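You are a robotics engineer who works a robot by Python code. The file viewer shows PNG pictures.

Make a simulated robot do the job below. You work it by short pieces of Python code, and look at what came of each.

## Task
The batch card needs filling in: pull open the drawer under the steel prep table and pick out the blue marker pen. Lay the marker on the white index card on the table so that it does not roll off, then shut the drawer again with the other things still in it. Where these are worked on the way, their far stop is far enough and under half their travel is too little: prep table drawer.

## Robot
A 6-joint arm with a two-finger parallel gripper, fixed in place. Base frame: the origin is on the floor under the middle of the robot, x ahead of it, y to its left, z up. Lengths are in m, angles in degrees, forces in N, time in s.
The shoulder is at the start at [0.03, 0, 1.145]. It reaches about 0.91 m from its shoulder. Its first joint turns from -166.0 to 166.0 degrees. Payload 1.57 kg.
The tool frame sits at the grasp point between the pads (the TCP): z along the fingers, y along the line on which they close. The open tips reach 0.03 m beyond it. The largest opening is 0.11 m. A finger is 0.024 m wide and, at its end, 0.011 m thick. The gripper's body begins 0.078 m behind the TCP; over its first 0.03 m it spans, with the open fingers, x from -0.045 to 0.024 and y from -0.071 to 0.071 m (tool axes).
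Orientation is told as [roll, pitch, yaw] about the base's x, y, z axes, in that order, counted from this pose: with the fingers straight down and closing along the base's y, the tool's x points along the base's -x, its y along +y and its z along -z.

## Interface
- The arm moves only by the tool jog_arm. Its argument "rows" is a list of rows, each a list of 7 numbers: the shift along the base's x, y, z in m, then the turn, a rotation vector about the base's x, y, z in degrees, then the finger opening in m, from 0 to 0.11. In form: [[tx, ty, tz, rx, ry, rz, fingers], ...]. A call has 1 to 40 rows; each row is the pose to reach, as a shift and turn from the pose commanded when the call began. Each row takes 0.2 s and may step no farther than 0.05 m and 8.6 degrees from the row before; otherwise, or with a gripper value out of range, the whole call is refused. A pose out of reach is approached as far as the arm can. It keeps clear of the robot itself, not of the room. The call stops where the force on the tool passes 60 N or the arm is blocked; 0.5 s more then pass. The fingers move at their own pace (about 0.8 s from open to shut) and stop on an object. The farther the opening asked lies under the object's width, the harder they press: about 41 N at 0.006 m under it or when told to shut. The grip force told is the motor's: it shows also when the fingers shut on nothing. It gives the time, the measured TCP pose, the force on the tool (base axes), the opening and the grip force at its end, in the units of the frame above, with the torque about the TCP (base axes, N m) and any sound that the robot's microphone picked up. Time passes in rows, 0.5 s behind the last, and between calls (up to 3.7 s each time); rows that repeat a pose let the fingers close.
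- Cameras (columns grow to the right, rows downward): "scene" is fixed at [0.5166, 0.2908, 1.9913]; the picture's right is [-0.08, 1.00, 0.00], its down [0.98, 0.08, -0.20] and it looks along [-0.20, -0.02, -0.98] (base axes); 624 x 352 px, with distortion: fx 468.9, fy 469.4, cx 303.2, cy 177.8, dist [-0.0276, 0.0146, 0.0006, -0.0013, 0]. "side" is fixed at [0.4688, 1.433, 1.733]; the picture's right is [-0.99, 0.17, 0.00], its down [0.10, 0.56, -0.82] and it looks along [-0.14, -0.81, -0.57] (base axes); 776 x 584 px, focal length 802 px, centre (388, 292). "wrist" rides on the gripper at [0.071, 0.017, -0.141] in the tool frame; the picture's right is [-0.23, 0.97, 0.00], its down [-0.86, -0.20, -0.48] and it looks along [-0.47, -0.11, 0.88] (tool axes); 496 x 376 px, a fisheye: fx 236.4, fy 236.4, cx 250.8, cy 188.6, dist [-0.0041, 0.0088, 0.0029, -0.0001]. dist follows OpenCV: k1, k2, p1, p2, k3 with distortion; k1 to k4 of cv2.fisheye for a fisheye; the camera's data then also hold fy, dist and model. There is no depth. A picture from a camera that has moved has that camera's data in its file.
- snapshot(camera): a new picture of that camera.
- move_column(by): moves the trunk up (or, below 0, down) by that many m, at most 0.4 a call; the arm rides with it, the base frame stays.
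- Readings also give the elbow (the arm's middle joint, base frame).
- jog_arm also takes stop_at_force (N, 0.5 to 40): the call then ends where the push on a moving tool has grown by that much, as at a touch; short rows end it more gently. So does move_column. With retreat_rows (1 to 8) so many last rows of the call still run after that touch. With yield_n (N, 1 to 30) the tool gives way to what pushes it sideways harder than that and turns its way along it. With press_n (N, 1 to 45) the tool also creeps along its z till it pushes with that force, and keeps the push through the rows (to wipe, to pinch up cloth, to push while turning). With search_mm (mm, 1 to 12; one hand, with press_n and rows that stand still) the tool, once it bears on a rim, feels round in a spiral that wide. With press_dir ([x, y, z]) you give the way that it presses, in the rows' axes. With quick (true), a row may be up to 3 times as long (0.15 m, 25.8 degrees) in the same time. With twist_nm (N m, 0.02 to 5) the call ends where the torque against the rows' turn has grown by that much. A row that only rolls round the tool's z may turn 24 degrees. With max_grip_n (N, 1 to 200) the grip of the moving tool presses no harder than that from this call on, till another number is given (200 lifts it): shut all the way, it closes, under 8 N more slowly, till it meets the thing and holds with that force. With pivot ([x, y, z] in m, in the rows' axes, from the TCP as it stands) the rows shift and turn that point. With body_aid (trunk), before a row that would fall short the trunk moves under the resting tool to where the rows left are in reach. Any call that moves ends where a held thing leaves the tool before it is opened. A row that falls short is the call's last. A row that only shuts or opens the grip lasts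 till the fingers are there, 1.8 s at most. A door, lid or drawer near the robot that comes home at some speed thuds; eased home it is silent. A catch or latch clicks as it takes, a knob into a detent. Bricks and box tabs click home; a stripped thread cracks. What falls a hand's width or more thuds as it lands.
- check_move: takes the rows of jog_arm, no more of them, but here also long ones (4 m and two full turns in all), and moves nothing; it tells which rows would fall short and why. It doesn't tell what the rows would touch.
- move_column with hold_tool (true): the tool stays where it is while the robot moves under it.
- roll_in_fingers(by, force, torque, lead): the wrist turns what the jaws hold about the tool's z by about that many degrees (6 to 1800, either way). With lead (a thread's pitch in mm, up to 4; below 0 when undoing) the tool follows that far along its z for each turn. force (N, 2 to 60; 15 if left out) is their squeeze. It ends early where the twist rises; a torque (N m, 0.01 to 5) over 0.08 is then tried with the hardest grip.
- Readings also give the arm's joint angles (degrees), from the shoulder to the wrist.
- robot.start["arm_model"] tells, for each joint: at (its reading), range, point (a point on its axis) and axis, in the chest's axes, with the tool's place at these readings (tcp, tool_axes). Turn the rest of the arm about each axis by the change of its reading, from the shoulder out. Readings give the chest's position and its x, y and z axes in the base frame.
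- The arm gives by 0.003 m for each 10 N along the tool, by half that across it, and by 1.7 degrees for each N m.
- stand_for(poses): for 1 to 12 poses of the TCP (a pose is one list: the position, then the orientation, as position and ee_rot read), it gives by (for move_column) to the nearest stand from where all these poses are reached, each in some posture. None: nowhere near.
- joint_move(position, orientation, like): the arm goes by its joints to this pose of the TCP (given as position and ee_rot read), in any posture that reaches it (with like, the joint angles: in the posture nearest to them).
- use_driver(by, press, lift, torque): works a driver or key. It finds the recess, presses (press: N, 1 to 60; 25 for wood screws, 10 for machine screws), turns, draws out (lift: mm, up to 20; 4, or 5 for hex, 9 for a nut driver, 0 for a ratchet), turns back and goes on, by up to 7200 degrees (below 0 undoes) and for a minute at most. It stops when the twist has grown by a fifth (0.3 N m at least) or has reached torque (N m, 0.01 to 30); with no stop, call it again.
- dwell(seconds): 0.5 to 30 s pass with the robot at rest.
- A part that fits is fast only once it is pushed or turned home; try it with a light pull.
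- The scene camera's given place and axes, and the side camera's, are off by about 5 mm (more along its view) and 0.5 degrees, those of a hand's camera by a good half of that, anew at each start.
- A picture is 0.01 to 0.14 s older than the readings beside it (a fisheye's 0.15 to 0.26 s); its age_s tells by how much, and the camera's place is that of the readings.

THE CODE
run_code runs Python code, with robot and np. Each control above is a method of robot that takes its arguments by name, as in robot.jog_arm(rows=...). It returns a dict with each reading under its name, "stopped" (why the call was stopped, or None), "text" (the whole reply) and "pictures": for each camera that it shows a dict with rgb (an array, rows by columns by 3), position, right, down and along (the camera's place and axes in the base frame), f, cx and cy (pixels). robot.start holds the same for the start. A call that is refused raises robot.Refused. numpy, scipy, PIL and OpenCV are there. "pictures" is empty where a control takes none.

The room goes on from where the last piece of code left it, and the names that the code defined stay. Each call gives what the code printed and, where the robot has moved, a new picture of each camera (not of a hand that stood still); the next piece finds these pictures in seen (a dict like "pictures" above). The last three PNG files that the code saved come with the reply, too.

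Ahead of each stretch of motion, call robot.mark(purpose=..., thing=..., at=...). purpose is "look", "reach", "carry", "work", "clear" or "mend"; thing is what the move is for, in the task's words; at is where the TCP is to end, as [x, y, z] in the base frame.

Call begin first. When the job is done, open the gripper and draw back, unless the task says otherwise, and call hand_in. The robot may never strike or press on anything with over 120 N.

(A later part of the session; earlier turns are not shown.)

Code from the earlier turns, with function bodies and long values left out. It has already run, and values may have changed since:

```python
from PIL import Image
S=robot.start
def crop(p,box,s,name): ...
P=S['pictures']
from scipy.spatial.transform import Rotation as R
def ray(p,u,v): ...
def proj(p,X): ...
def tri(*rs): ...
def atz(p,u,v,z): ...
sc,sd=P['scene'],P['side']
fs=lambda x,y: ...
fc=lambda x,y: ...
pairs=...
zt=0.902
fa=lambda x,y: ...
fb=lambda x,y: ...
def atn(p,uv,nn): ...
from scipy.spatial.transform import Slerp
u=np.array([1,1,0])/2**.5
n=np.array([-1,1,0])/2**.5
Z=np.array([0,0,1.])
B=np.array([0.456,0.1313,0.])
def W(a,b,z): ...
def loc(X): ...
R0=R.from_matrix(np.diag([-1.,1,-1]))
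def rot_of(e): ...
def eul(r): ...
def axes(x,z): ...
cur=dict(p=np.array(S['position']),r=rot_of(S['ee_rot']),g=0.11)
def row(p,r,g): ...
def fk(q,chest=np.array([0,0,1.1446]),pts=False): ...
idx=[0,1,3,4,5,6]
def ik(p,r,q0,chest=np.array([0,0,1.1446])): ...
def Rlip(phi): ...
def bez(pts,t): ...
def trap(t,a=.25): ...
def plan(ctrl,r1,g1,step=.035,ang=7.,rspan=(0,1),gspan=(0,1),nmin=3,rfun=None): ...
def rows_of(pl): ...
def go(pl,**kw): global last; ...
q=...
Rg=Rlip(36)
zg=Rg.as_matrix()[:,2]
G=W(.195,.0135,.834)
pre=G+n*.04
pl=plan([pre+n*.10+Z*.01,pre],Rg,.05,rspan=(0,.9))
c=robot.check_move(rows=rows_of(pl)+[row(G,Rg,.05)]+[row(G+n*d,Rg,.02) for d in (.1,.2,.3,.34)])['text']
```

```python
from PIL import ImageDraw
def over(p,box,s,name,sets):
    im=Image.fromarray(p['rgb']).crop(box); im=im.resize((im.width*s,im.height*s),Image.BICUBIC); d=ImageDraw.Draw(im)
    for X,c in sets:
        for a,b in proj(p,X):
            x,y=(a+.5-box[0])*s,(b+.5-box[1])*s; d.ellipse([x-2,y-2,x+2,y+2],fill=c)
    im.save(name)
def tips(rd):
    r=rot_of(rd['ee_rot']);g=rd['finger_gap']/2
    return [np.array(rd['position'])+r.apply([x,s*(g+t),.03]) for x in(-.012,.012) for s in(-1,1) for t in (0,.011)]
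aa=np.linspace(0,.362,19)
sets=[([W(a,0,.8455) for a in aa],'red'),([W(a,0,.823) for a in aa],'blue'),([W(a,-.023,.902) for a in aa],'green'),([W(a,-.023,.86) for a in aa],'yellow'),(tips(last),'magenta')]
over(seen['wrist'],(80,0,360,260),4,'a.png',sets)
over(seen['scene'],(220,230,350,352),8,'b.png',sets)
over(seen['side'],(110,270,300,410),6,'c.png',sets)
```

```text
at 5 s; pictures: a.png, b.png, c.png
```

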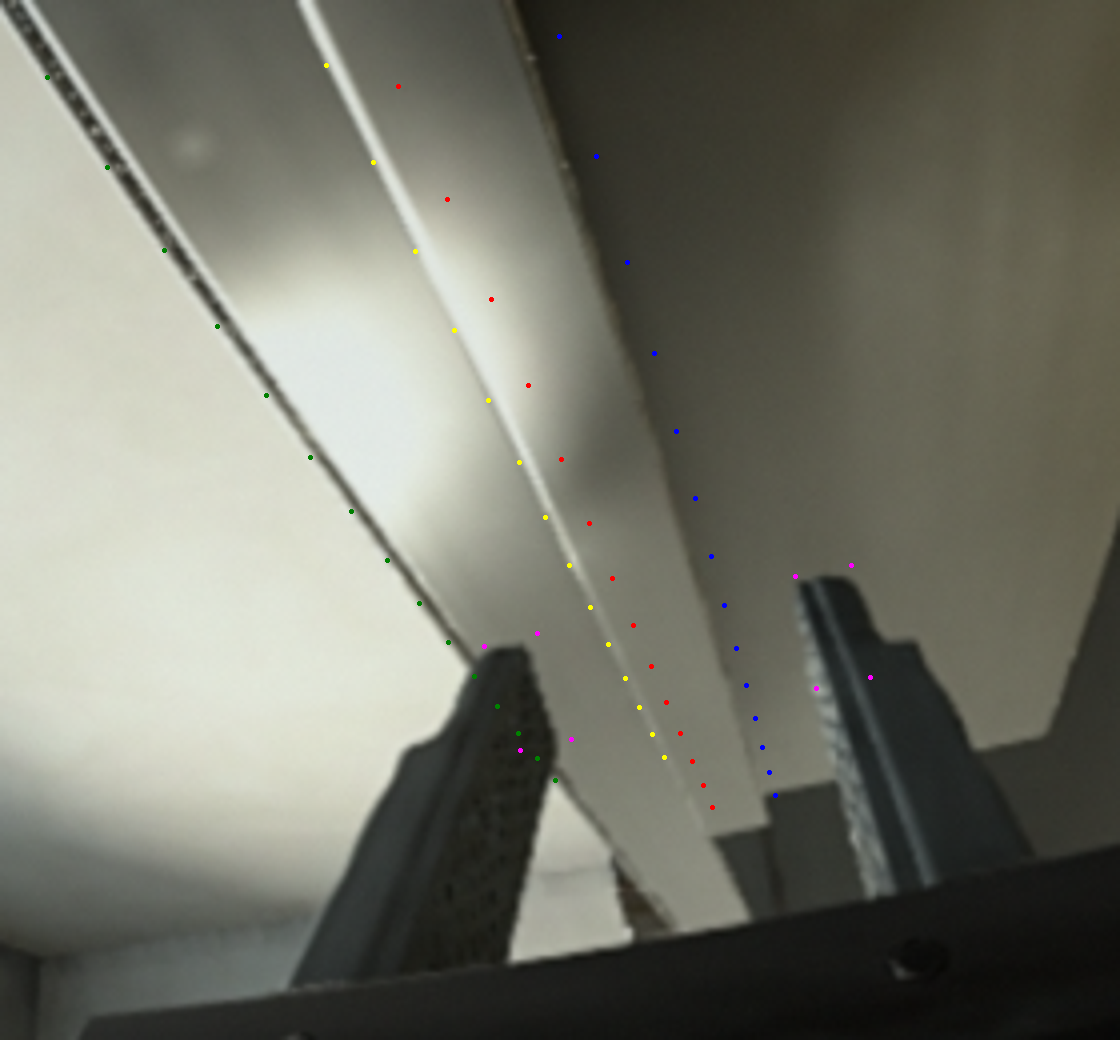

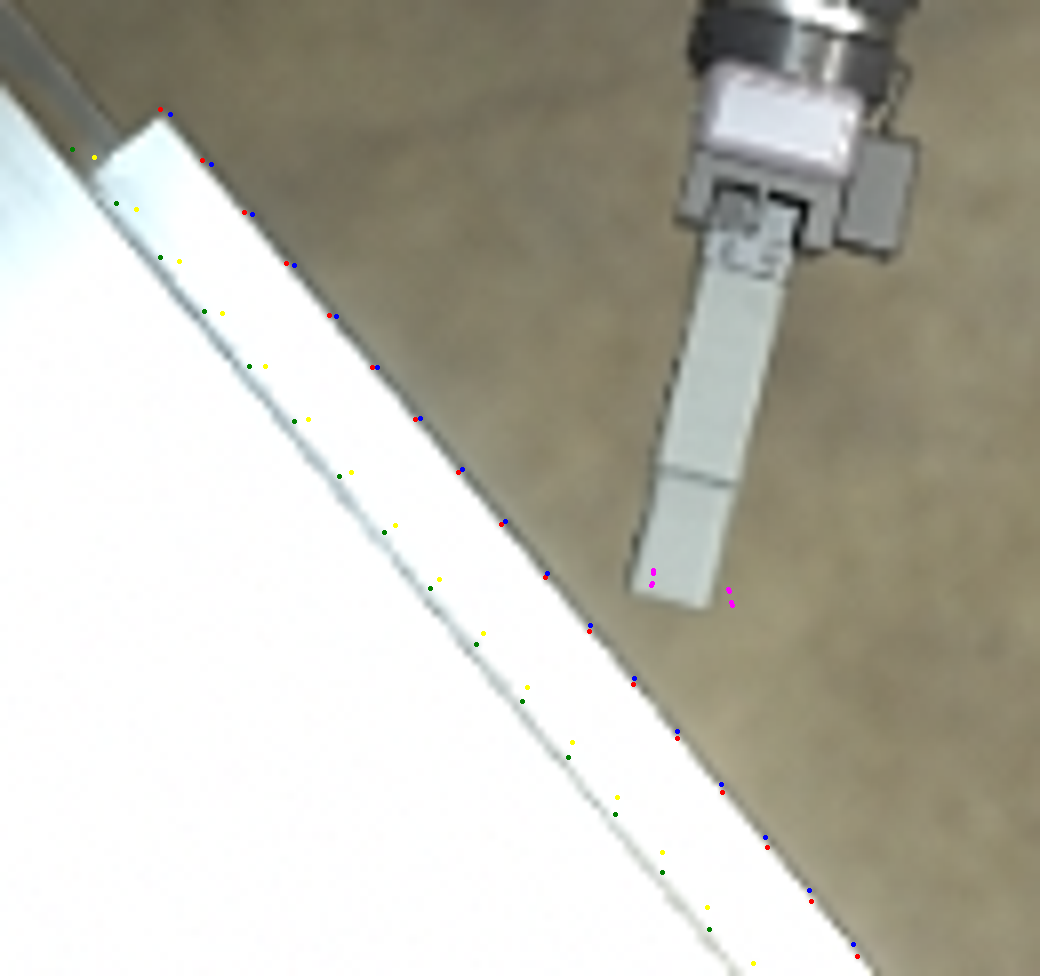

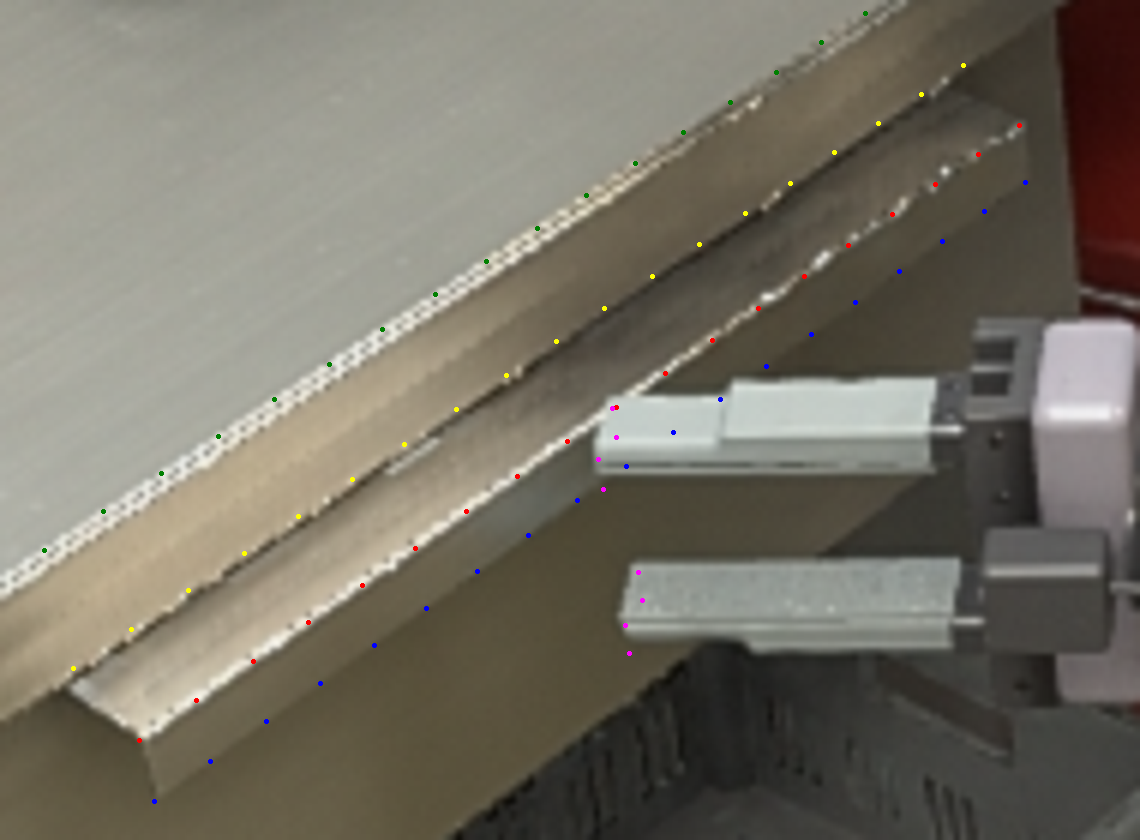

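```python
def atn(p,uv,nn):
    o,d=ray(p,*uv);return o+d*((B+n*nn-o)@n)/(d@n)
def fix(p,name):
    p=dict(p)
    if name=='scene': p['cx']+=-20/8;p['cy']+=5/8
    if name=='side': p['cx']+=-5/6;p['cy']+=-14/6
    return p
w=seen['wrist'];sc=fix(seen['scene'],'scene');sd=fix(seen['side'],'side')
fw=lambda x,y:(80+x/4-.5,y/4-.5)
for nn in (0,.006):
    print(nn,'top',[loc(atn(w,fw(*q),nn)) for q in [(300,0),(520,462),(712,836)]],'bot',[loc(atn(w,fw(*q),nn)) for q in [(506,0),(648,420),(768,825)]])
    print('table top edge',[loc(atn(w,fw(*q),nn-.024)) for q in [(0,0),(220,320),(470,665)]])
f2=lambda x,y:(220+x/8-.5,230+y/8-.5)
print([loc(atz(sc,*f2(*q),.848)) for q in [(165,118),(550,578),(875,970)]])
print([loc(atz(sc,*f2(*q),.9)) for q in [(92,190),(420,655),(735,970)]])
f3=lambda x,y:(110+x/6-.5,270+y/6-.5)
print([loc(atn(sd,f3(*q),.006)) for q in [(145,736),(550,450),(1022,128)]])
```

```text
0 top [array([ 0.0832, -0.    ,  0.8526]), array([0.1787, 0.    , 0.853 ]), array([0.3893, 0.    , 0.8501])] bot [array([0.0931, 0.    , 0.8281]), array([0.1763, 0.    , 0.8275]), array([0.3895, 0.    , 0.8284])]
table top edge [array([ 0.0646, -0.024 ,  0.9021]), array([ 0.14  , -0.024 ,  0.9013]), array([ 0.2766, -0.024 ,  0.9014])]
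0.006 top [array([0.0819, 0.006 , 0.8509]), array([0.1729, 0.006 , 0.8512]), array([0.3737, 0.006 , 0.8485])] bot [array([0.0913, 0.006 , 0.8275]), array([0.1706, 0.006 , 0.8269]), array([0.3738, 0.006 , 0.8278])]
table top edge [array([ 0.0642, -0.018 ,  0.8987]), array([ 0.1367, -0.018 ,  0.8979]), array([ 0.2679, -0.018 ,  0.898 ])]
[array([0.0058, 0.0051, 0.848 ]), array([0.1845, 0.0066, 0.848 ]), array([0.3303, 0.0069, 0.848 ])]
[array([ 0.015 , -0.0208,  0.9   ]), array([ 0.1755, -0.0319,  0.9   ]), array([ 0.2971, -0.0196,  0.9   ])]
[array([0.3632, 0.006 , 0.8461]), array([0.2118, 0.006 , 0.8468]), array([0.0035, 0.006 , 0.8435])]
at 5 s; pictures: none, as the robot has not moved
```

```python
G=W(.195,.0165,.8393)
robot.mark(purpose='reach',thing='prep table drawer',at=G.tolist())
pl=plan([G+n*.02,G],Rg,.04,step=.012)
pl.append((G,Rg,0.0))
go(pl)
over(fix(last['pictures']['side'],'side'),(110,270,300,410),6,'c.png',[]) if last['pictures'] else None
```

```text
t: 6.6
position: [0.5808, 0.2805, 0.8381]
ee_rot: [-89.9, 0.0, 81.0]
force: [-0.7, -0.2, 0.3]
ft_torque: [-0.04, -0.07, -0.11]
finger_gap: 0.0237
gripper_force: 41.0
joint angles: [-45.8, 84.5, 0.0, 83.7, -155.4, 100.1, 49.5]
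elbow: [0.2711, 0.2461, 1.1375]
joints allow a turn about the tool's z of: [120.0, -220.0]
trunk travel left (down, up): [-0.138, 0.452]
chest position: [-0.0004, -0.0002, 1.1446]
chest axes: [[1.0, 0.0, -0.0001], [0.0, 1.0, -0.0001], [0.0001, 0.0001, 1.0]]
loc [0.1937 0.0173 0.8381] cmd [0.195  0.0165 0.8393] F(u,n,z) [-0.6364  0.3536  0.3   ]
at 7 s; pictures: scene, wrist, side
```

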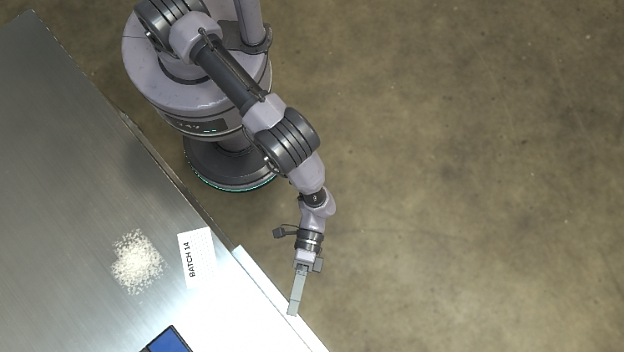

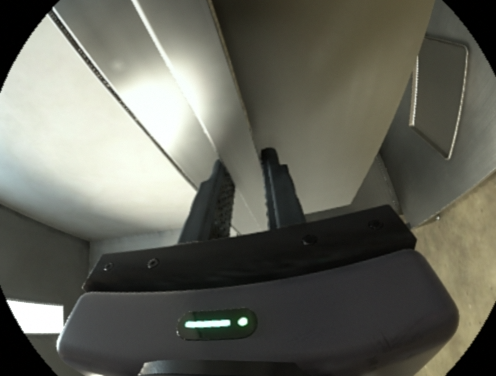

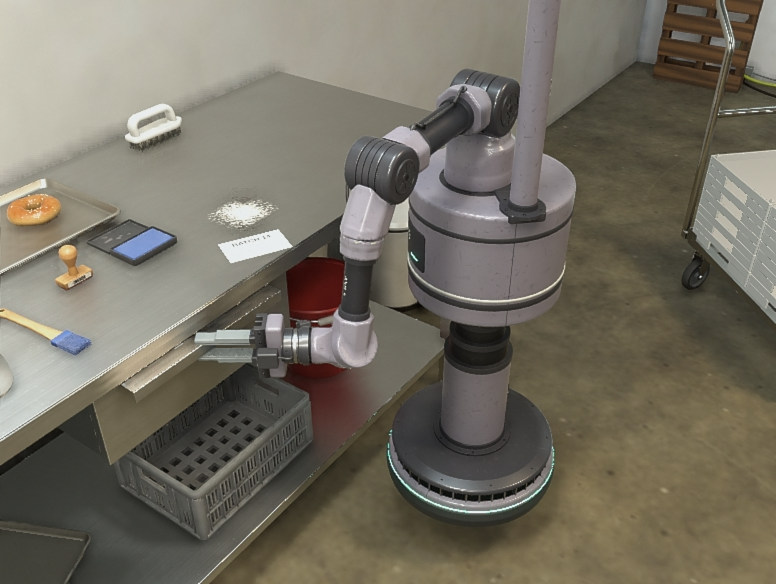

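```python
T=G+n*.20
robot.mark(purpose='work',thing='prep table drawer',at=T.tolist())
pl=plan([T],Rg,0.0,step=.012)
print(len(pl));go(pl)
```

```text
21
t: 11.1
position: [0.4404, 0.4211, 0.839]
ee_rot: [-90.1, 0.0, 80.6]
force: [1.5, -3.0, -0.3]
ft_torque: [0.22, 0.07, -0.01]
finger_gap: 0.0237
gripper_force: 41.9
joint angles: [-69.7, 88.0, 0.0, 71.0, -132.9, 104.2, 36.6]
elbow: [0.1519, 0.3238, 1.1195]
joints allow a turn about the tool's z of: [130.0, -210.0]
trunk travel left (down, up): [-0.138, 0.452]
chest position: [-0.0001, -0.0004, 1.1446]
chest axes: [[1.0, 0.0, -0.0004], [0.0, 1.0, 0.0001], [0.0004, -0.0001, 1.0]]
loc [0.1939 0.216  0.839 ] cmd [0.195  0.2165 0.8393] F(u,n,z) [-1.0607 -3.182  -0.3   ]
at 11 s; pictures: scene, wrist, side
```

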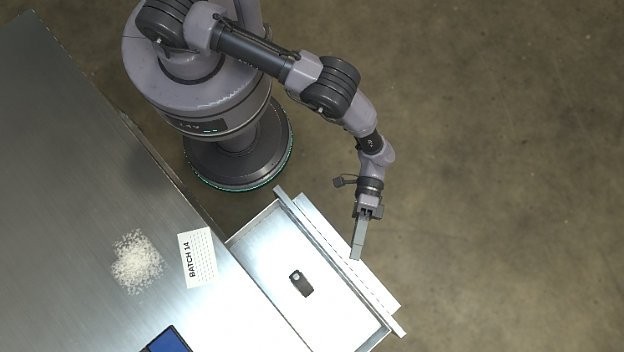

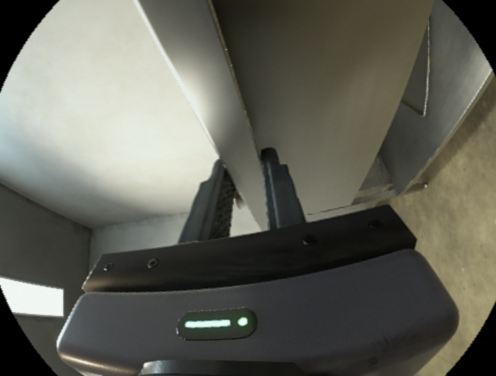

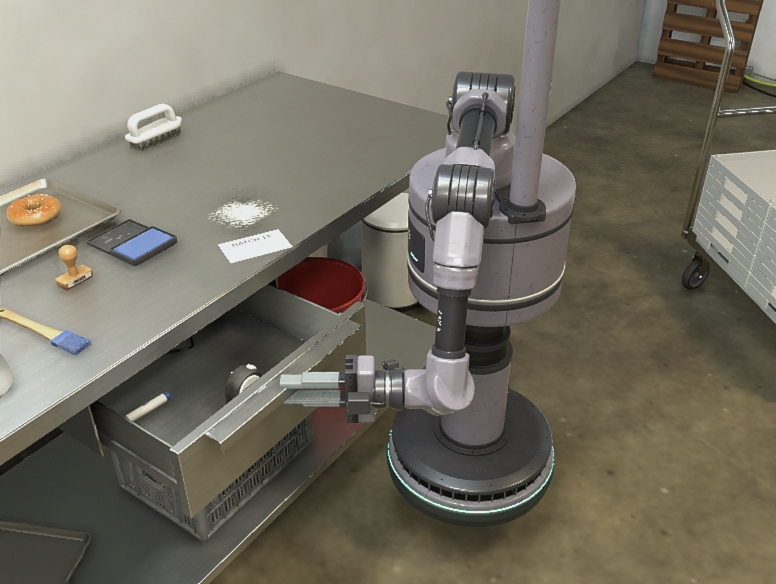

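```python
sd=fix(seen['side'],'side')
over(sd,(90,280,330,460),5,'c.png',[])
for z in (.72,.735,.75): print(loc(atz(sd,167,397,z)),loc(atz(sd,130,417,z)),loc(atz(sd,185,345,z)))
print(robot.check_move(rows=[row(G+n*d,Rg,0) for d in (.3,.32,.33,.34,.35,.36,.37)])['text'])
```

```text
[ 0.256  -0.0616  0.72  ] [ 0.3308 -0.0759  0.72  ] [ 0.129 -0.149  0.72 ]
[ 0.2659 -0.0472  0.735 ] [ 0.3397 -0.0613  0.735 ] [ 0.1409 -0.1333  0.735 ]
[ 0.2759 -0.0328  0.75  ] [ 0.3486 -0.0467  0.75  ] [ 0.1527 -0.1176  0.75  ]
would fall short: row 7 (row 7: the arm would meet the robot's body; short by 0.012 m and 0.0 degrees; no clear posture reaches the last pose from here; it does with the tool turned by [5.0, 30.0, 0.0] degrees about the base axes; with body_aid the robot looks for a place from which the rows are in reach)
at 11 s; pictures: scene, wrist, side, c.png
```

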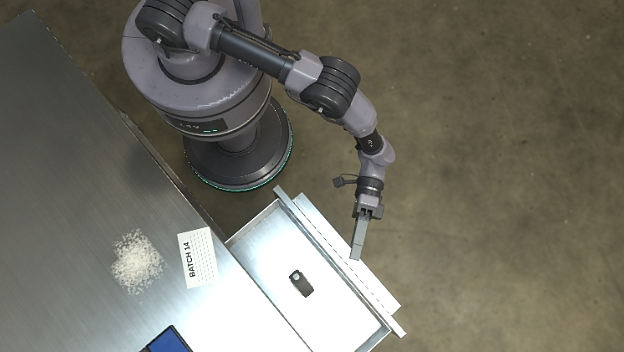

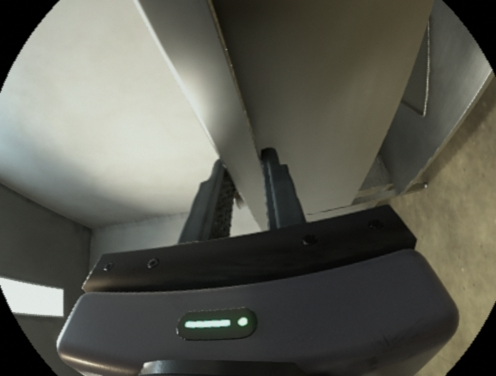

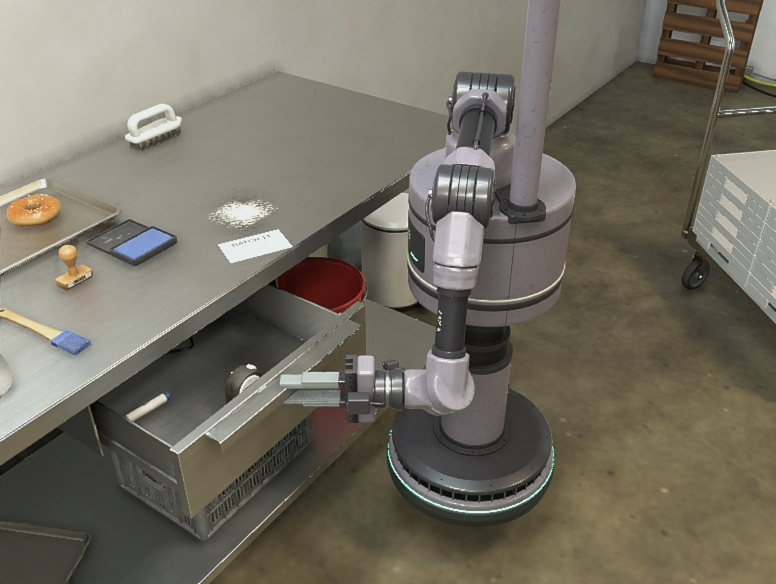

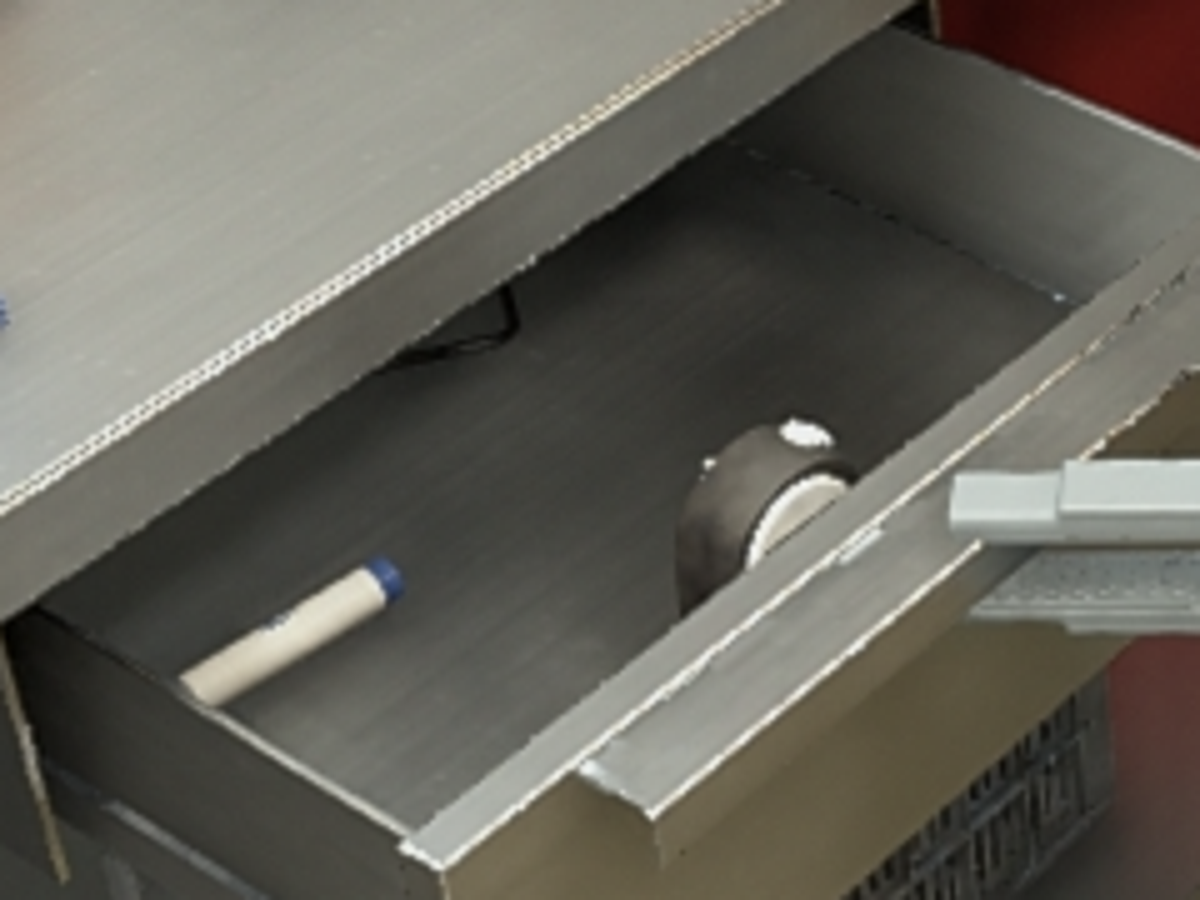

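```python
T=G+n*.355
c=robot.check_move(rows=[row(T,Rg,0),row(T+n*.015+u*.01,Rlip(42),.05),row(T+n*.04+u*.02,Rlip(52),.05)])['text'];print(c)
if 'short' not in c:
    robot.mark(purpose='work',thing='prep table drawer',at=T.tolist())
    p0=cur['p'].copy()
    pl=[(p0+(T-p0)*k/31,Rg,0.) for k in range(1,32)]
    go(pl,stop_at_force=10)
```

```text
would fall short: row 2, 3 (row 2: the arm would meet the robot's body; short by 0.008 m and 3.0 degrees; no clear posture reaches the last pose from here; it does with the tool turned by [-1.0, 11.0, 11.0] degrees about the base axes; with body_aid the robot looks for a place from which the rows are in reach)
at 11 s; pictures: scene, wrist, side
```

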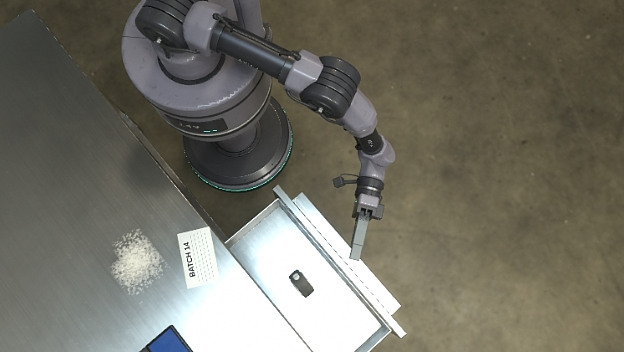

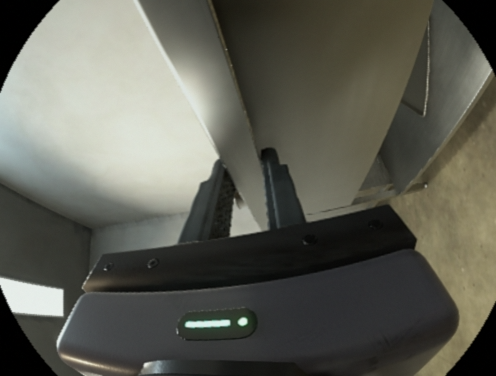

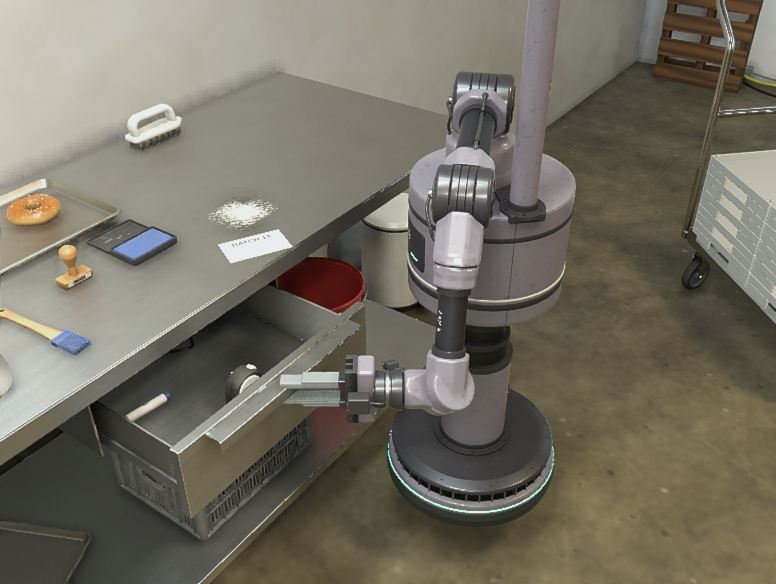

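```python
q0=np.array(last['joint angles'])
for d in (.34,.35,.36,.37): print(d,ik(G+n*d,Rg,q0)[0].round(1))
for d in (.34,.35):
  T=G+n*d
  for du,dn,ph in ((.02,.027,38),(.03,.027,40),(.04,.027,42),(.05,.025,46)):
    print(d,du,dn,ph,ik(T+n*dn+u*du,Rlip(ph),q0)[0].round(1),robot.check_move(rows=[row(T,Rg,0),row(T+n*dn+u*du,Rlip(ph),.05),row(T+n*dn+u*(du+.01)+Z*.07,Rlip(ph),.05)])['text'][:90])
def Rdown(yaw,tilt,lean=0):
    return R.from_euler('z',yaw,degrees=True)*R.from_euler('x',lean,degrees=True)*R.from_euler('y',-tilt,degrees=True)*R0
for tl in (20,25,30,35):
    r=Rdown(38,tl);print(tl,r.as_matrix()[:,2],ik(W(.315,.08,.725)-r.as_matrix()[:,2]*.03,r,np.array(S['joint angles'])))
```

```text
0.34 [ -82.7   97.9    0.    42.8 -124.7  111.    14.6]
0.35 [ -83.5   99.5    0.    38.9 -124.6  111.8   12. ]
0.36 [ -84.3  101.5    0.    34.3 -124.6  112.7    8.9]
0.37 [ -85.   104.1    0.    28.3 -124.8  113.8    5. ]
0.34 0.02 0.027 38 [ -83.6  107.5    0.    20.7 -125.2  110.1    2.6] every row is in reach
0.34 0.03 0.027 40 [ -83.   106.9    0.    22.  -125.5  107.3    4.7] every row is in reach
0.34 0.04 0.027 42 [ -82.3  106.5    0.    23.  -125.8  104.5    6.7] every row is in reach
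0.34 0.05 0.025 46 [ -81.4  101.5    0.    34.1 -127.8  100.2   15.1] every row is in reach
0.35 0.02 0.027 38 [ -84.3  111.1    0.    12.7 -125.1  110.6   -2. ] would fall short: row 2 (row 2: the arm is stretched; short by 0.006 m and 0.0 degrees; an
0.35 0.03 0.027 40 [ -83.7  111.1    0.    12.7 -125.1  107.6   -0.5] would fall short: row 2 (row 2: the arm is stretched; short by 0.006 m and 0.0 degrees; an
0.35 0.04 0.027 42 [ -83.1  111.2    0.    12.6 -125.1  104.6    1. ] would fall short: row 2 (row 2: the arm is stretched; short by 0.006 m and 0.0 degrees; an
0.35 0.05 0.025 46 [ -82.2  104.     0.    28.4 -127.   100.5   11.7] every row is in reach
20 [ 0.2695  0.2106 -0.9397] (array([-34.2509,  86.4996,   0.    ,  37.656 ,  -8.6062,  41.707 ,
       -16.0801]), np.float64(7.741532590466902e-08))
25 [ 0.333   0.2602 -0.9063] (array([-34.1143,  81.9976,   0.    ,  49.7897,  -2.7053,  26.9966,
       -14.1752]), np.float64(5.692380929351669e-10))
30 [ 0.394   0.3078 -0.866 ] (array([-33.9732,  79.5387,   0.    ,  58.144 ,   5.6504,  14.4946,
       -16.2027]), np.float64(2.36893824864523e-07))
35 [ 0.452   0.3531 -0.8192] (array([ -33.8354,   78.2819,    0.    ,   64.4637, -133.2366,   -3.8499,
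        131.7951]), np.float64(3.8765402371431606e-07))
at 11 s; pictures: scene, wrist, side
```

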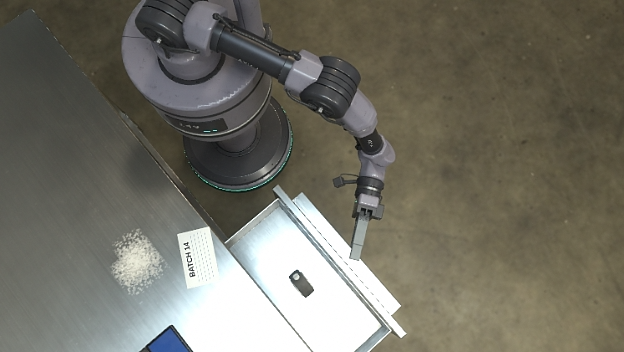

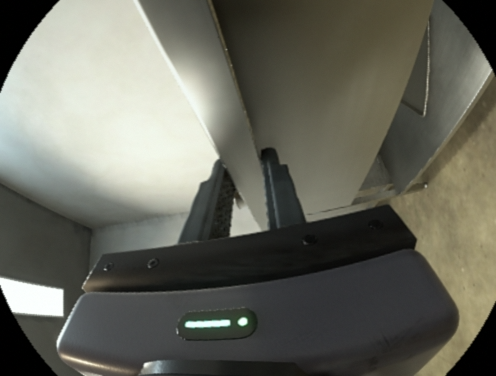

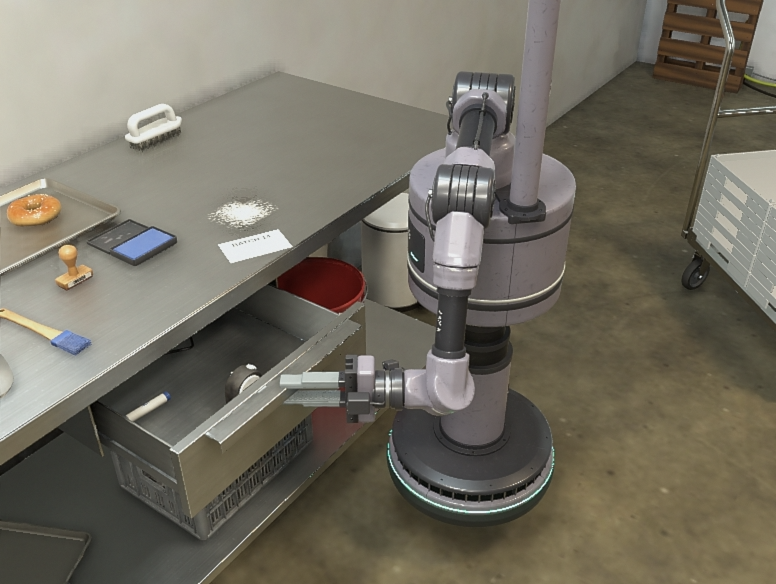

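```python
T=G+n*.35
robot.mark(purpose='work',thing='prep table drawer',at=T.tolist())
p0=cur['p'].copy()
pl=[(p0+(T-p0)*k/31,Rg,0.) for k in range(1,32)]
go(pl,stop_at_force=10)
```

```text
t: 17.7
position: [0.3344, 0.5277, 0.838]
ee_rot: [-90.0, 0.0, 80.7]
force: [3.8, -0.2, -3.9]
ft_torque: [0.35, 0.32, -0.19]
finger_gap: 0.0237
gripper_force: 41.6
joint angles: [-83.5, 100.0, 0.0, 38.1, -124.6, 112.3, 11.4]
elbow: [0.0666, 0.3294, 1.0499]
joints allow a turn about the tool's z of: [160.0, -180.0]
trunk travel left (down, up): [-0.138, 0.452]
chest position: [-0.0001, -0.0002, 1.1446]
chest axes: [[1.0, 0.0, -0.0004], [0.0, 1.0, -0.0001], [0.0004, 0.0001, 1.0]]
loc [0.1943 0.3663 0.838 ] cmd [0.195  0.3665 0.8393] F(u,n,z) [ 2.5456 -2.8284 -3.9   ]
at 18 s; pictures: scene, wrist, side
```

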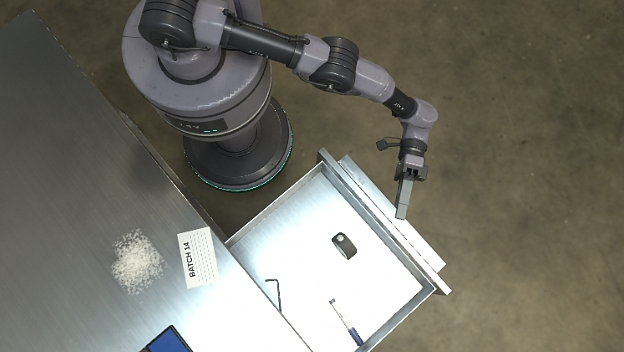

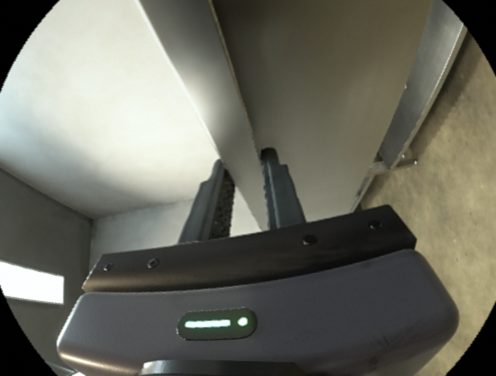

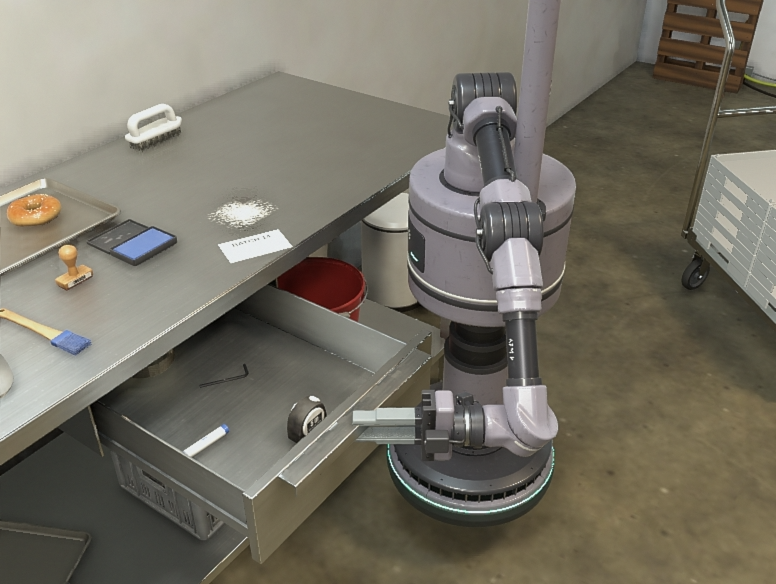

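```python
sd=fix(seen['side'],'side');sc=fix(seen['scene'],'scene')
open_pics=dict(side=sd,scene=sc)
over(sd,(90,330,290,510),6,'c.png',[])
over(sc,(300,272,400,352),12,'b.png',[])
```

```text
at 18 s; pictures: c.png, b.png
```

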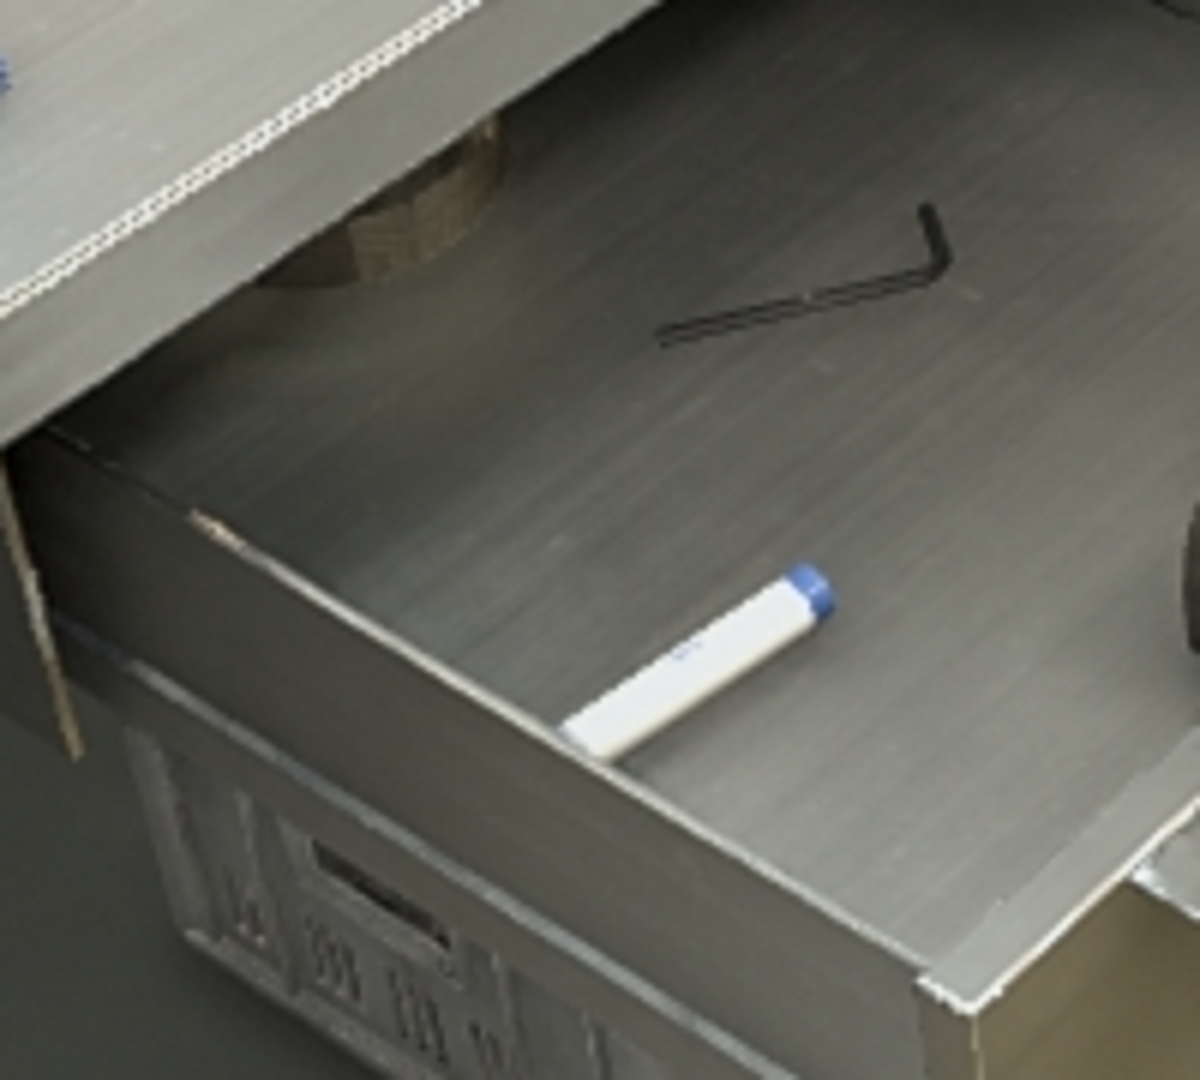

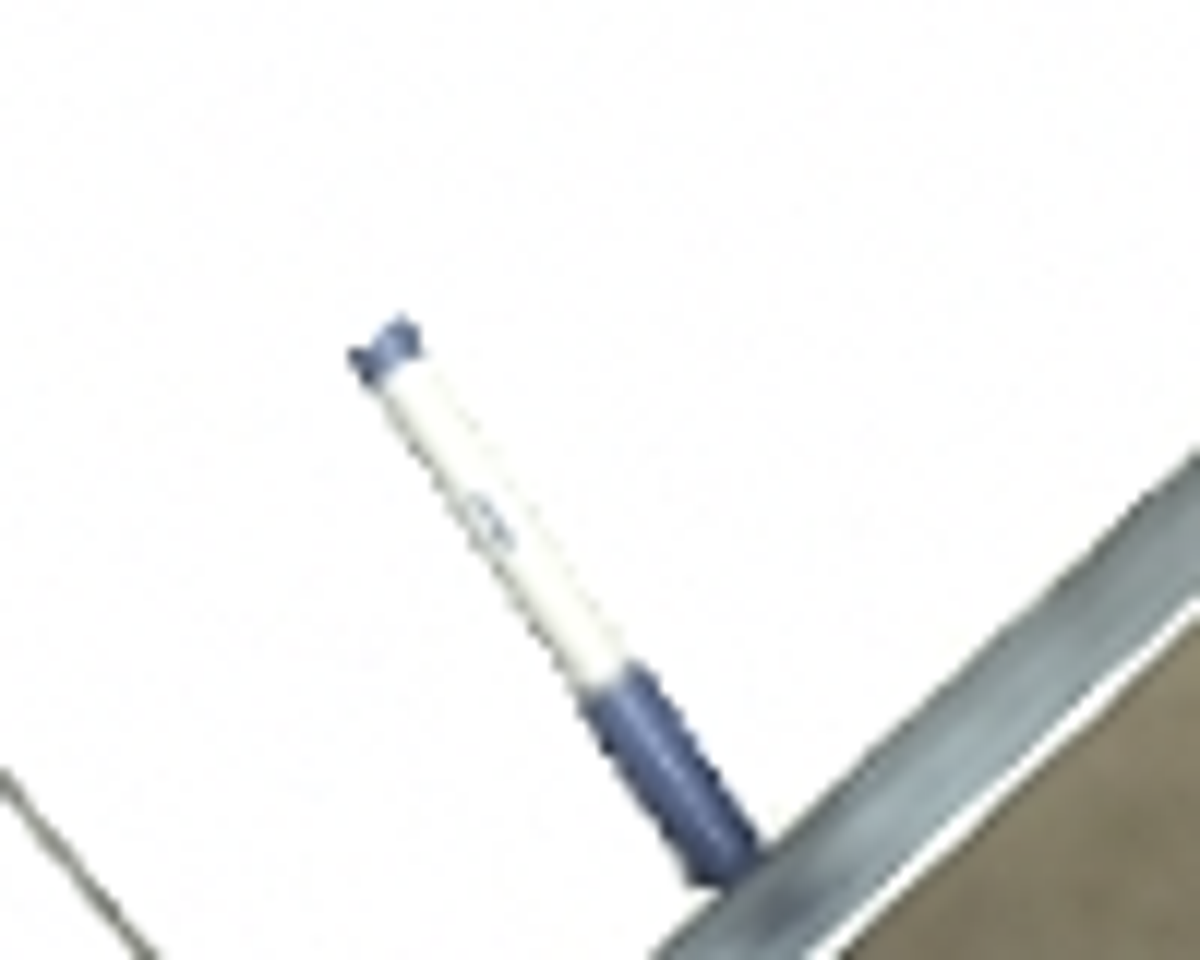

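```python
f3=lambda x,y:(90+x/6-.5,330+y/6-.5)
f2=lambda x,y:(300+x/12-.5,272+y/12-.5)
X,e=tri(ray(sd,*f3(808,592)),ray(sc,*f2(387,351)));print(loc(X),e)
X2,e=tri(ray(sd,*f3(686,651)),ray(sc,*f2(490,522)));print(loc(X2),e)
print('hex',loc(tri(ray(sd,*f3(942,270)),ray(sc,277,280))[0]))
zm=X[2]
a=atz(sc,*f2(374,334),zm);b=atz(sc,*f2(735,880),zm)
print(loc(a),loc(b),np.linalg.norm(a-b),np.degrees(np.arctan2(*(b-a)[1::-1])),loc((a+b)/2))
print('wall',loc(atz(sc,*f2(900,720),zm-.009)),loc(atz(sc,*f2(1000,780),.82)))
print('dia',np.linalg.norm(atz(sc,*f2(346,354),zm)-atz(sc,*f2(405,315),zm)),np.linalg.norm(atz(sc,*f2(578,708),zm)-atz(sc,*f2(642,660),zm)))
sc0=fix(P['scene'],'scene');sd0=fix(P['side'],'side')
for k,(a_,b_) in pairs.items(): print(k,tri(ray(sd0,*fs(*a_)),ray(sc0,*fc(*b_))))
over(sc,(160,215,250,305),10,'b.png',[])
```

```text
[0.2591 0.0885 0.7273] [0.0008, 0.0008]
[0.3002 0.0816 0.7331] [0.0006, 0.0006]
hex [0.1247 0.0137 0.7194]
[0.2551 0.0882 0.7273] [0.3912 0.0721 0.7273] 0.13706171259957545 38.26150722606709 [0.3232 0.0802 0.7273]
wall [0.3916 0.1215 0.7183] [0.3943 0.1248 0.82  ]
dia 0.01537048041234002 0.017168329709705932
card near-robot far (array([ 0.4457, -0.0034,  0.9   ]), [0.001, 0.001])
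card near edge (array([0.422 , 0.0692, 0.8996]), [0.0009, 0.0009])
card 3 (array([0.5666, 0.0361, 0.9014]), [0.0002, 0.0002])
lip corner (array([0.455 , 0.1381, 0.8437]), [0.0007, 0.0007])
pad (array([0.6466, 0.0137, 0.9126]), [0.0008, 0.0008])
at 18 s; pictures: b.png
```

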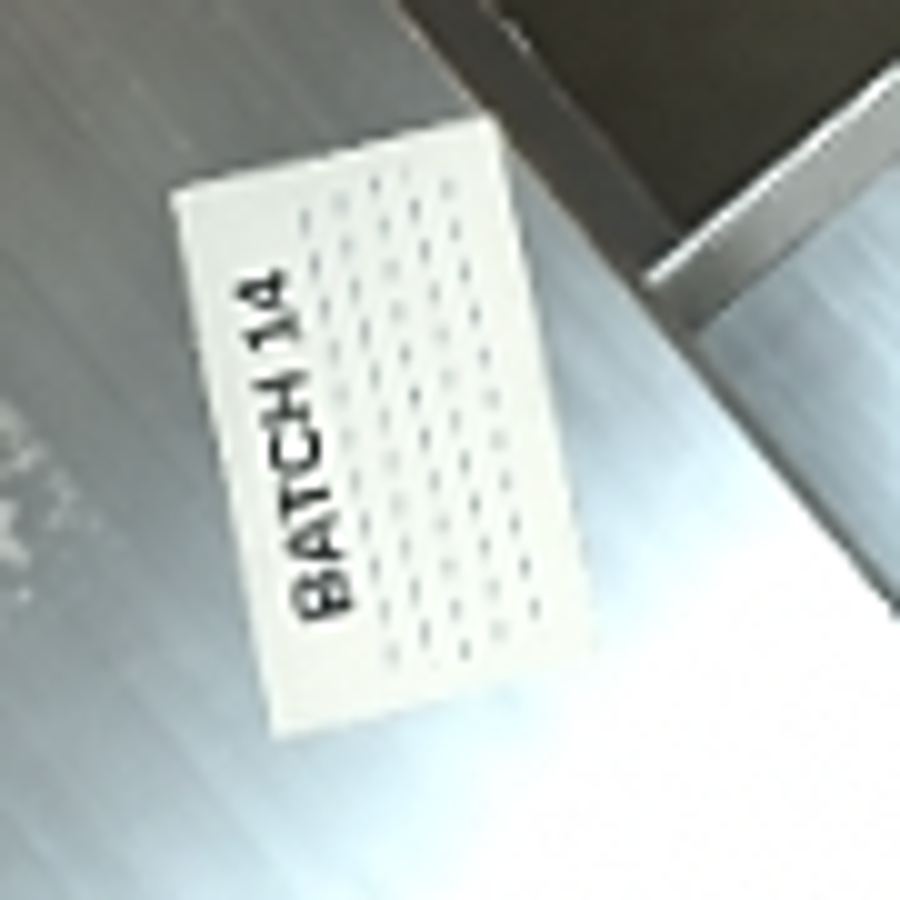

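```python
mc=(a+b)/2
def hand_pts(g):
    pts=[]
    for z in np.linspace(-.078,.03,10):
        for x in(-.012,.012):
            for s in(-1,1):
                for t in (0,.011 if z>-.008 else .018): pts.append([x,s*(g/2+t),z])
    for z in(-.078,-.1,-.135):
        for x in(-.045,-.01,.026):
            for y in np.linspace(-.075,.075,7): pts.append([x,y,z])
    for z,rr in((-.16,.045),(-.2,.045),(-.243,.06),(-.28,.05)):
        for t in np.linspace(0,6.28,12): pts.append([rr*np.cos(t),rr*np.sin(t),z])
    for d in np.r_[np.eye(3),-np.eye(3)]: pts.append(np.array([.071,.017,-.141])+.025*d)
    return np.array(pts)
def boxes(d): return dict(table=([-1,-.72,.86],[1.2,-.019,.9]),front=([-.053,d-.046,.705],[.418,d-.026,.858]),lip=([0,d-.026,.826],[.366,d+.006,.85]),w1=([-.03,-.2,.71],[-.025,d-.04,.825]),w2=([.391,-.2,.71],[.396,d-.04,.825]),tape=([.11,d-.19,.71],[.21,d-.12,.79]))
def clear(p,r,g,d):
    X=p+r.apply(hand_pts(g));L=np.stack([(X-B)@u,(X-B)@n,X[:,2]],1)
    o={k:np.linalg.norm(np.maximum(0,np.maximum(np.array(lo)-L,L-np.array(hi))),axis=1).min() for k,(lo,hi) in boxes(d).items()}
    k=min(o,key=o.get);return k,round(float(o[k]),3)
def show(pl,d,q=None):
    q=np.array(last['joint angles']) if q is None else q
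    for p,r,g in pl:
        q,e=ik(p,r,q);print(loc(p).round(3),q[idx].round(0),clear(p,r,g,d),'' if e<1e-4 else 'X')
save=dict(cur)
P1=T+n*.03+u*.055+Z*.003;R1=Rlip(49)
cur['g']=.05
plA=[(T,Rg,.05)]+plan([P1],R1,.05,step=.02,ang=4)
cur.update(p=P1,r=R1)
Rm=Rdown(38.3,22);zmk=Rm.as_matrix()[:,2]
Gm=mc-zmk*.026;preM=Gm-zmk*.06
plB=plan([P1+Z*.14,W(.28,.30,.99),W(.26,.085,.99),preM-zmk*.1,preM],Rm,.045,rspan=(.05,.75))
cur.update(save)
show(plA+plB,.35)
print(len(plA),len(plB),robot.check_move(rows=rows_of(plA+plB)+[row(Gm,Rm,.045)])['text'])
```

```text
[0.195 0.366 0.839] [ -83.  100.   39. -125.  112.   12.] ('front', 0.011) 
[0.202 0.37  0.84 ] [ -83.  100.   38. -125.  110.   12.] ('lip', 0.011) 
[0.216 0.378 0.84 ] [ -83.  100.   38. -126.  107.   14.] ('lip', 0.011) 
[0.229 0.385 0.841] [ -83.  100.   37. -127.  103.   15.] ('lip', 0.01) 
[0.243 0.393 0.842] [ -82.  101.   36. -128.  100.   16.] ('lip', 0.012) 
[0.25  0.396 0.842] [ -82.  101.   35. -129.   98.   17.] ('lip', 0.015) 
[0.25  0.396 0.846] [ -82.  100.   36. -129.   98.   17.] ('lip', 0.013) 
[0.25  0.396 0.857] [ -82.   97.   40. -129.   98.   18.] ('lip', 0.011) 
[0.251 0.394 0.875] [ -82.   93.   46. -129.   98.   20.] ('lip', 0.009) 
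[0.252 0.389 0.895] [ -81.   87.   52. -125.   95.   24.] ('lip', 0.01) 
[0.254 0.379 0.916] [ -80.   80.   58. -119.   91.   28.] ('lip', 0.025) 
[0.256 0.364 0.934] [ -79.   74.   64. -113.   85.   32.] ('front', 0.039) 
[0.258 0.345 0.947] [ -76.   69.   68. -108.   79.   36.] ('front', 0.045) 
[0.26  0.323 0.957] [ -74.   64.   72. -103.   73.   39.] ('front', 0.053) 
[0.262 0.299 0.964] [-70.  60.  75. -97.  66.  41.] ('front', 0.059) 
[0.263 0.273 0.967] [-67.  56.  78. -91.  59.  43.] ('front', 0.069) 
[0.264 0.246 0.968] [-63.  54.  80. -85.  52.  43.] ('front', 0.081) 
[0.264 0.22  0.966] [-58.  52.  81. -77.  46.  41.] ('front', 0.096) 
[0.265 0.194 0.961] [-54.  51.  81. -68.  40.  36.] ('front', 0.111) 
[0.265 0.17  0.953] [-49.  50.  81. -55.  35.  29.] ('front', 0.125) 
[0.265 0.149 0.944] [-45.  51.  79. -41.  32.  18.] ('tape', 0.128) 
[0.265 0.13  0.931] [-41.  53.  77. -26.  31.   5.] ('table', 0.11) 
[0.266 0.115 0.917] [-37.  55.  73. -12.  33.  -8.] ('table', 0.096) 
[0.269 0.099 0.893] [-35.  59.  70.  -6.  33. -13.] ('table', 0.074) 
[0.274 0.089 0.863] [-34.  63.  67.  -5.  32. -15.] ('table', 0.047) 
[0.28  0.086 0.838] [-34.  67.  63.  -5.  32. -15.] ('table', 0.035) 
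[0.286 0.085 0.821] [-34.  71.  60.  -5.  32. -15.] ('table', 0.029) 
[0.29  0.084 0.81 ] [-34.  73.  57.  -5.  32. -15.] ('table', 0.027) 
[0.291 0.084 0.807] [-34.  73.  57.  -5.  33. -15.] ('table', 0.027) 
6 23 every row is in reach
at 18 s; pictures: scene, wrist, side
```

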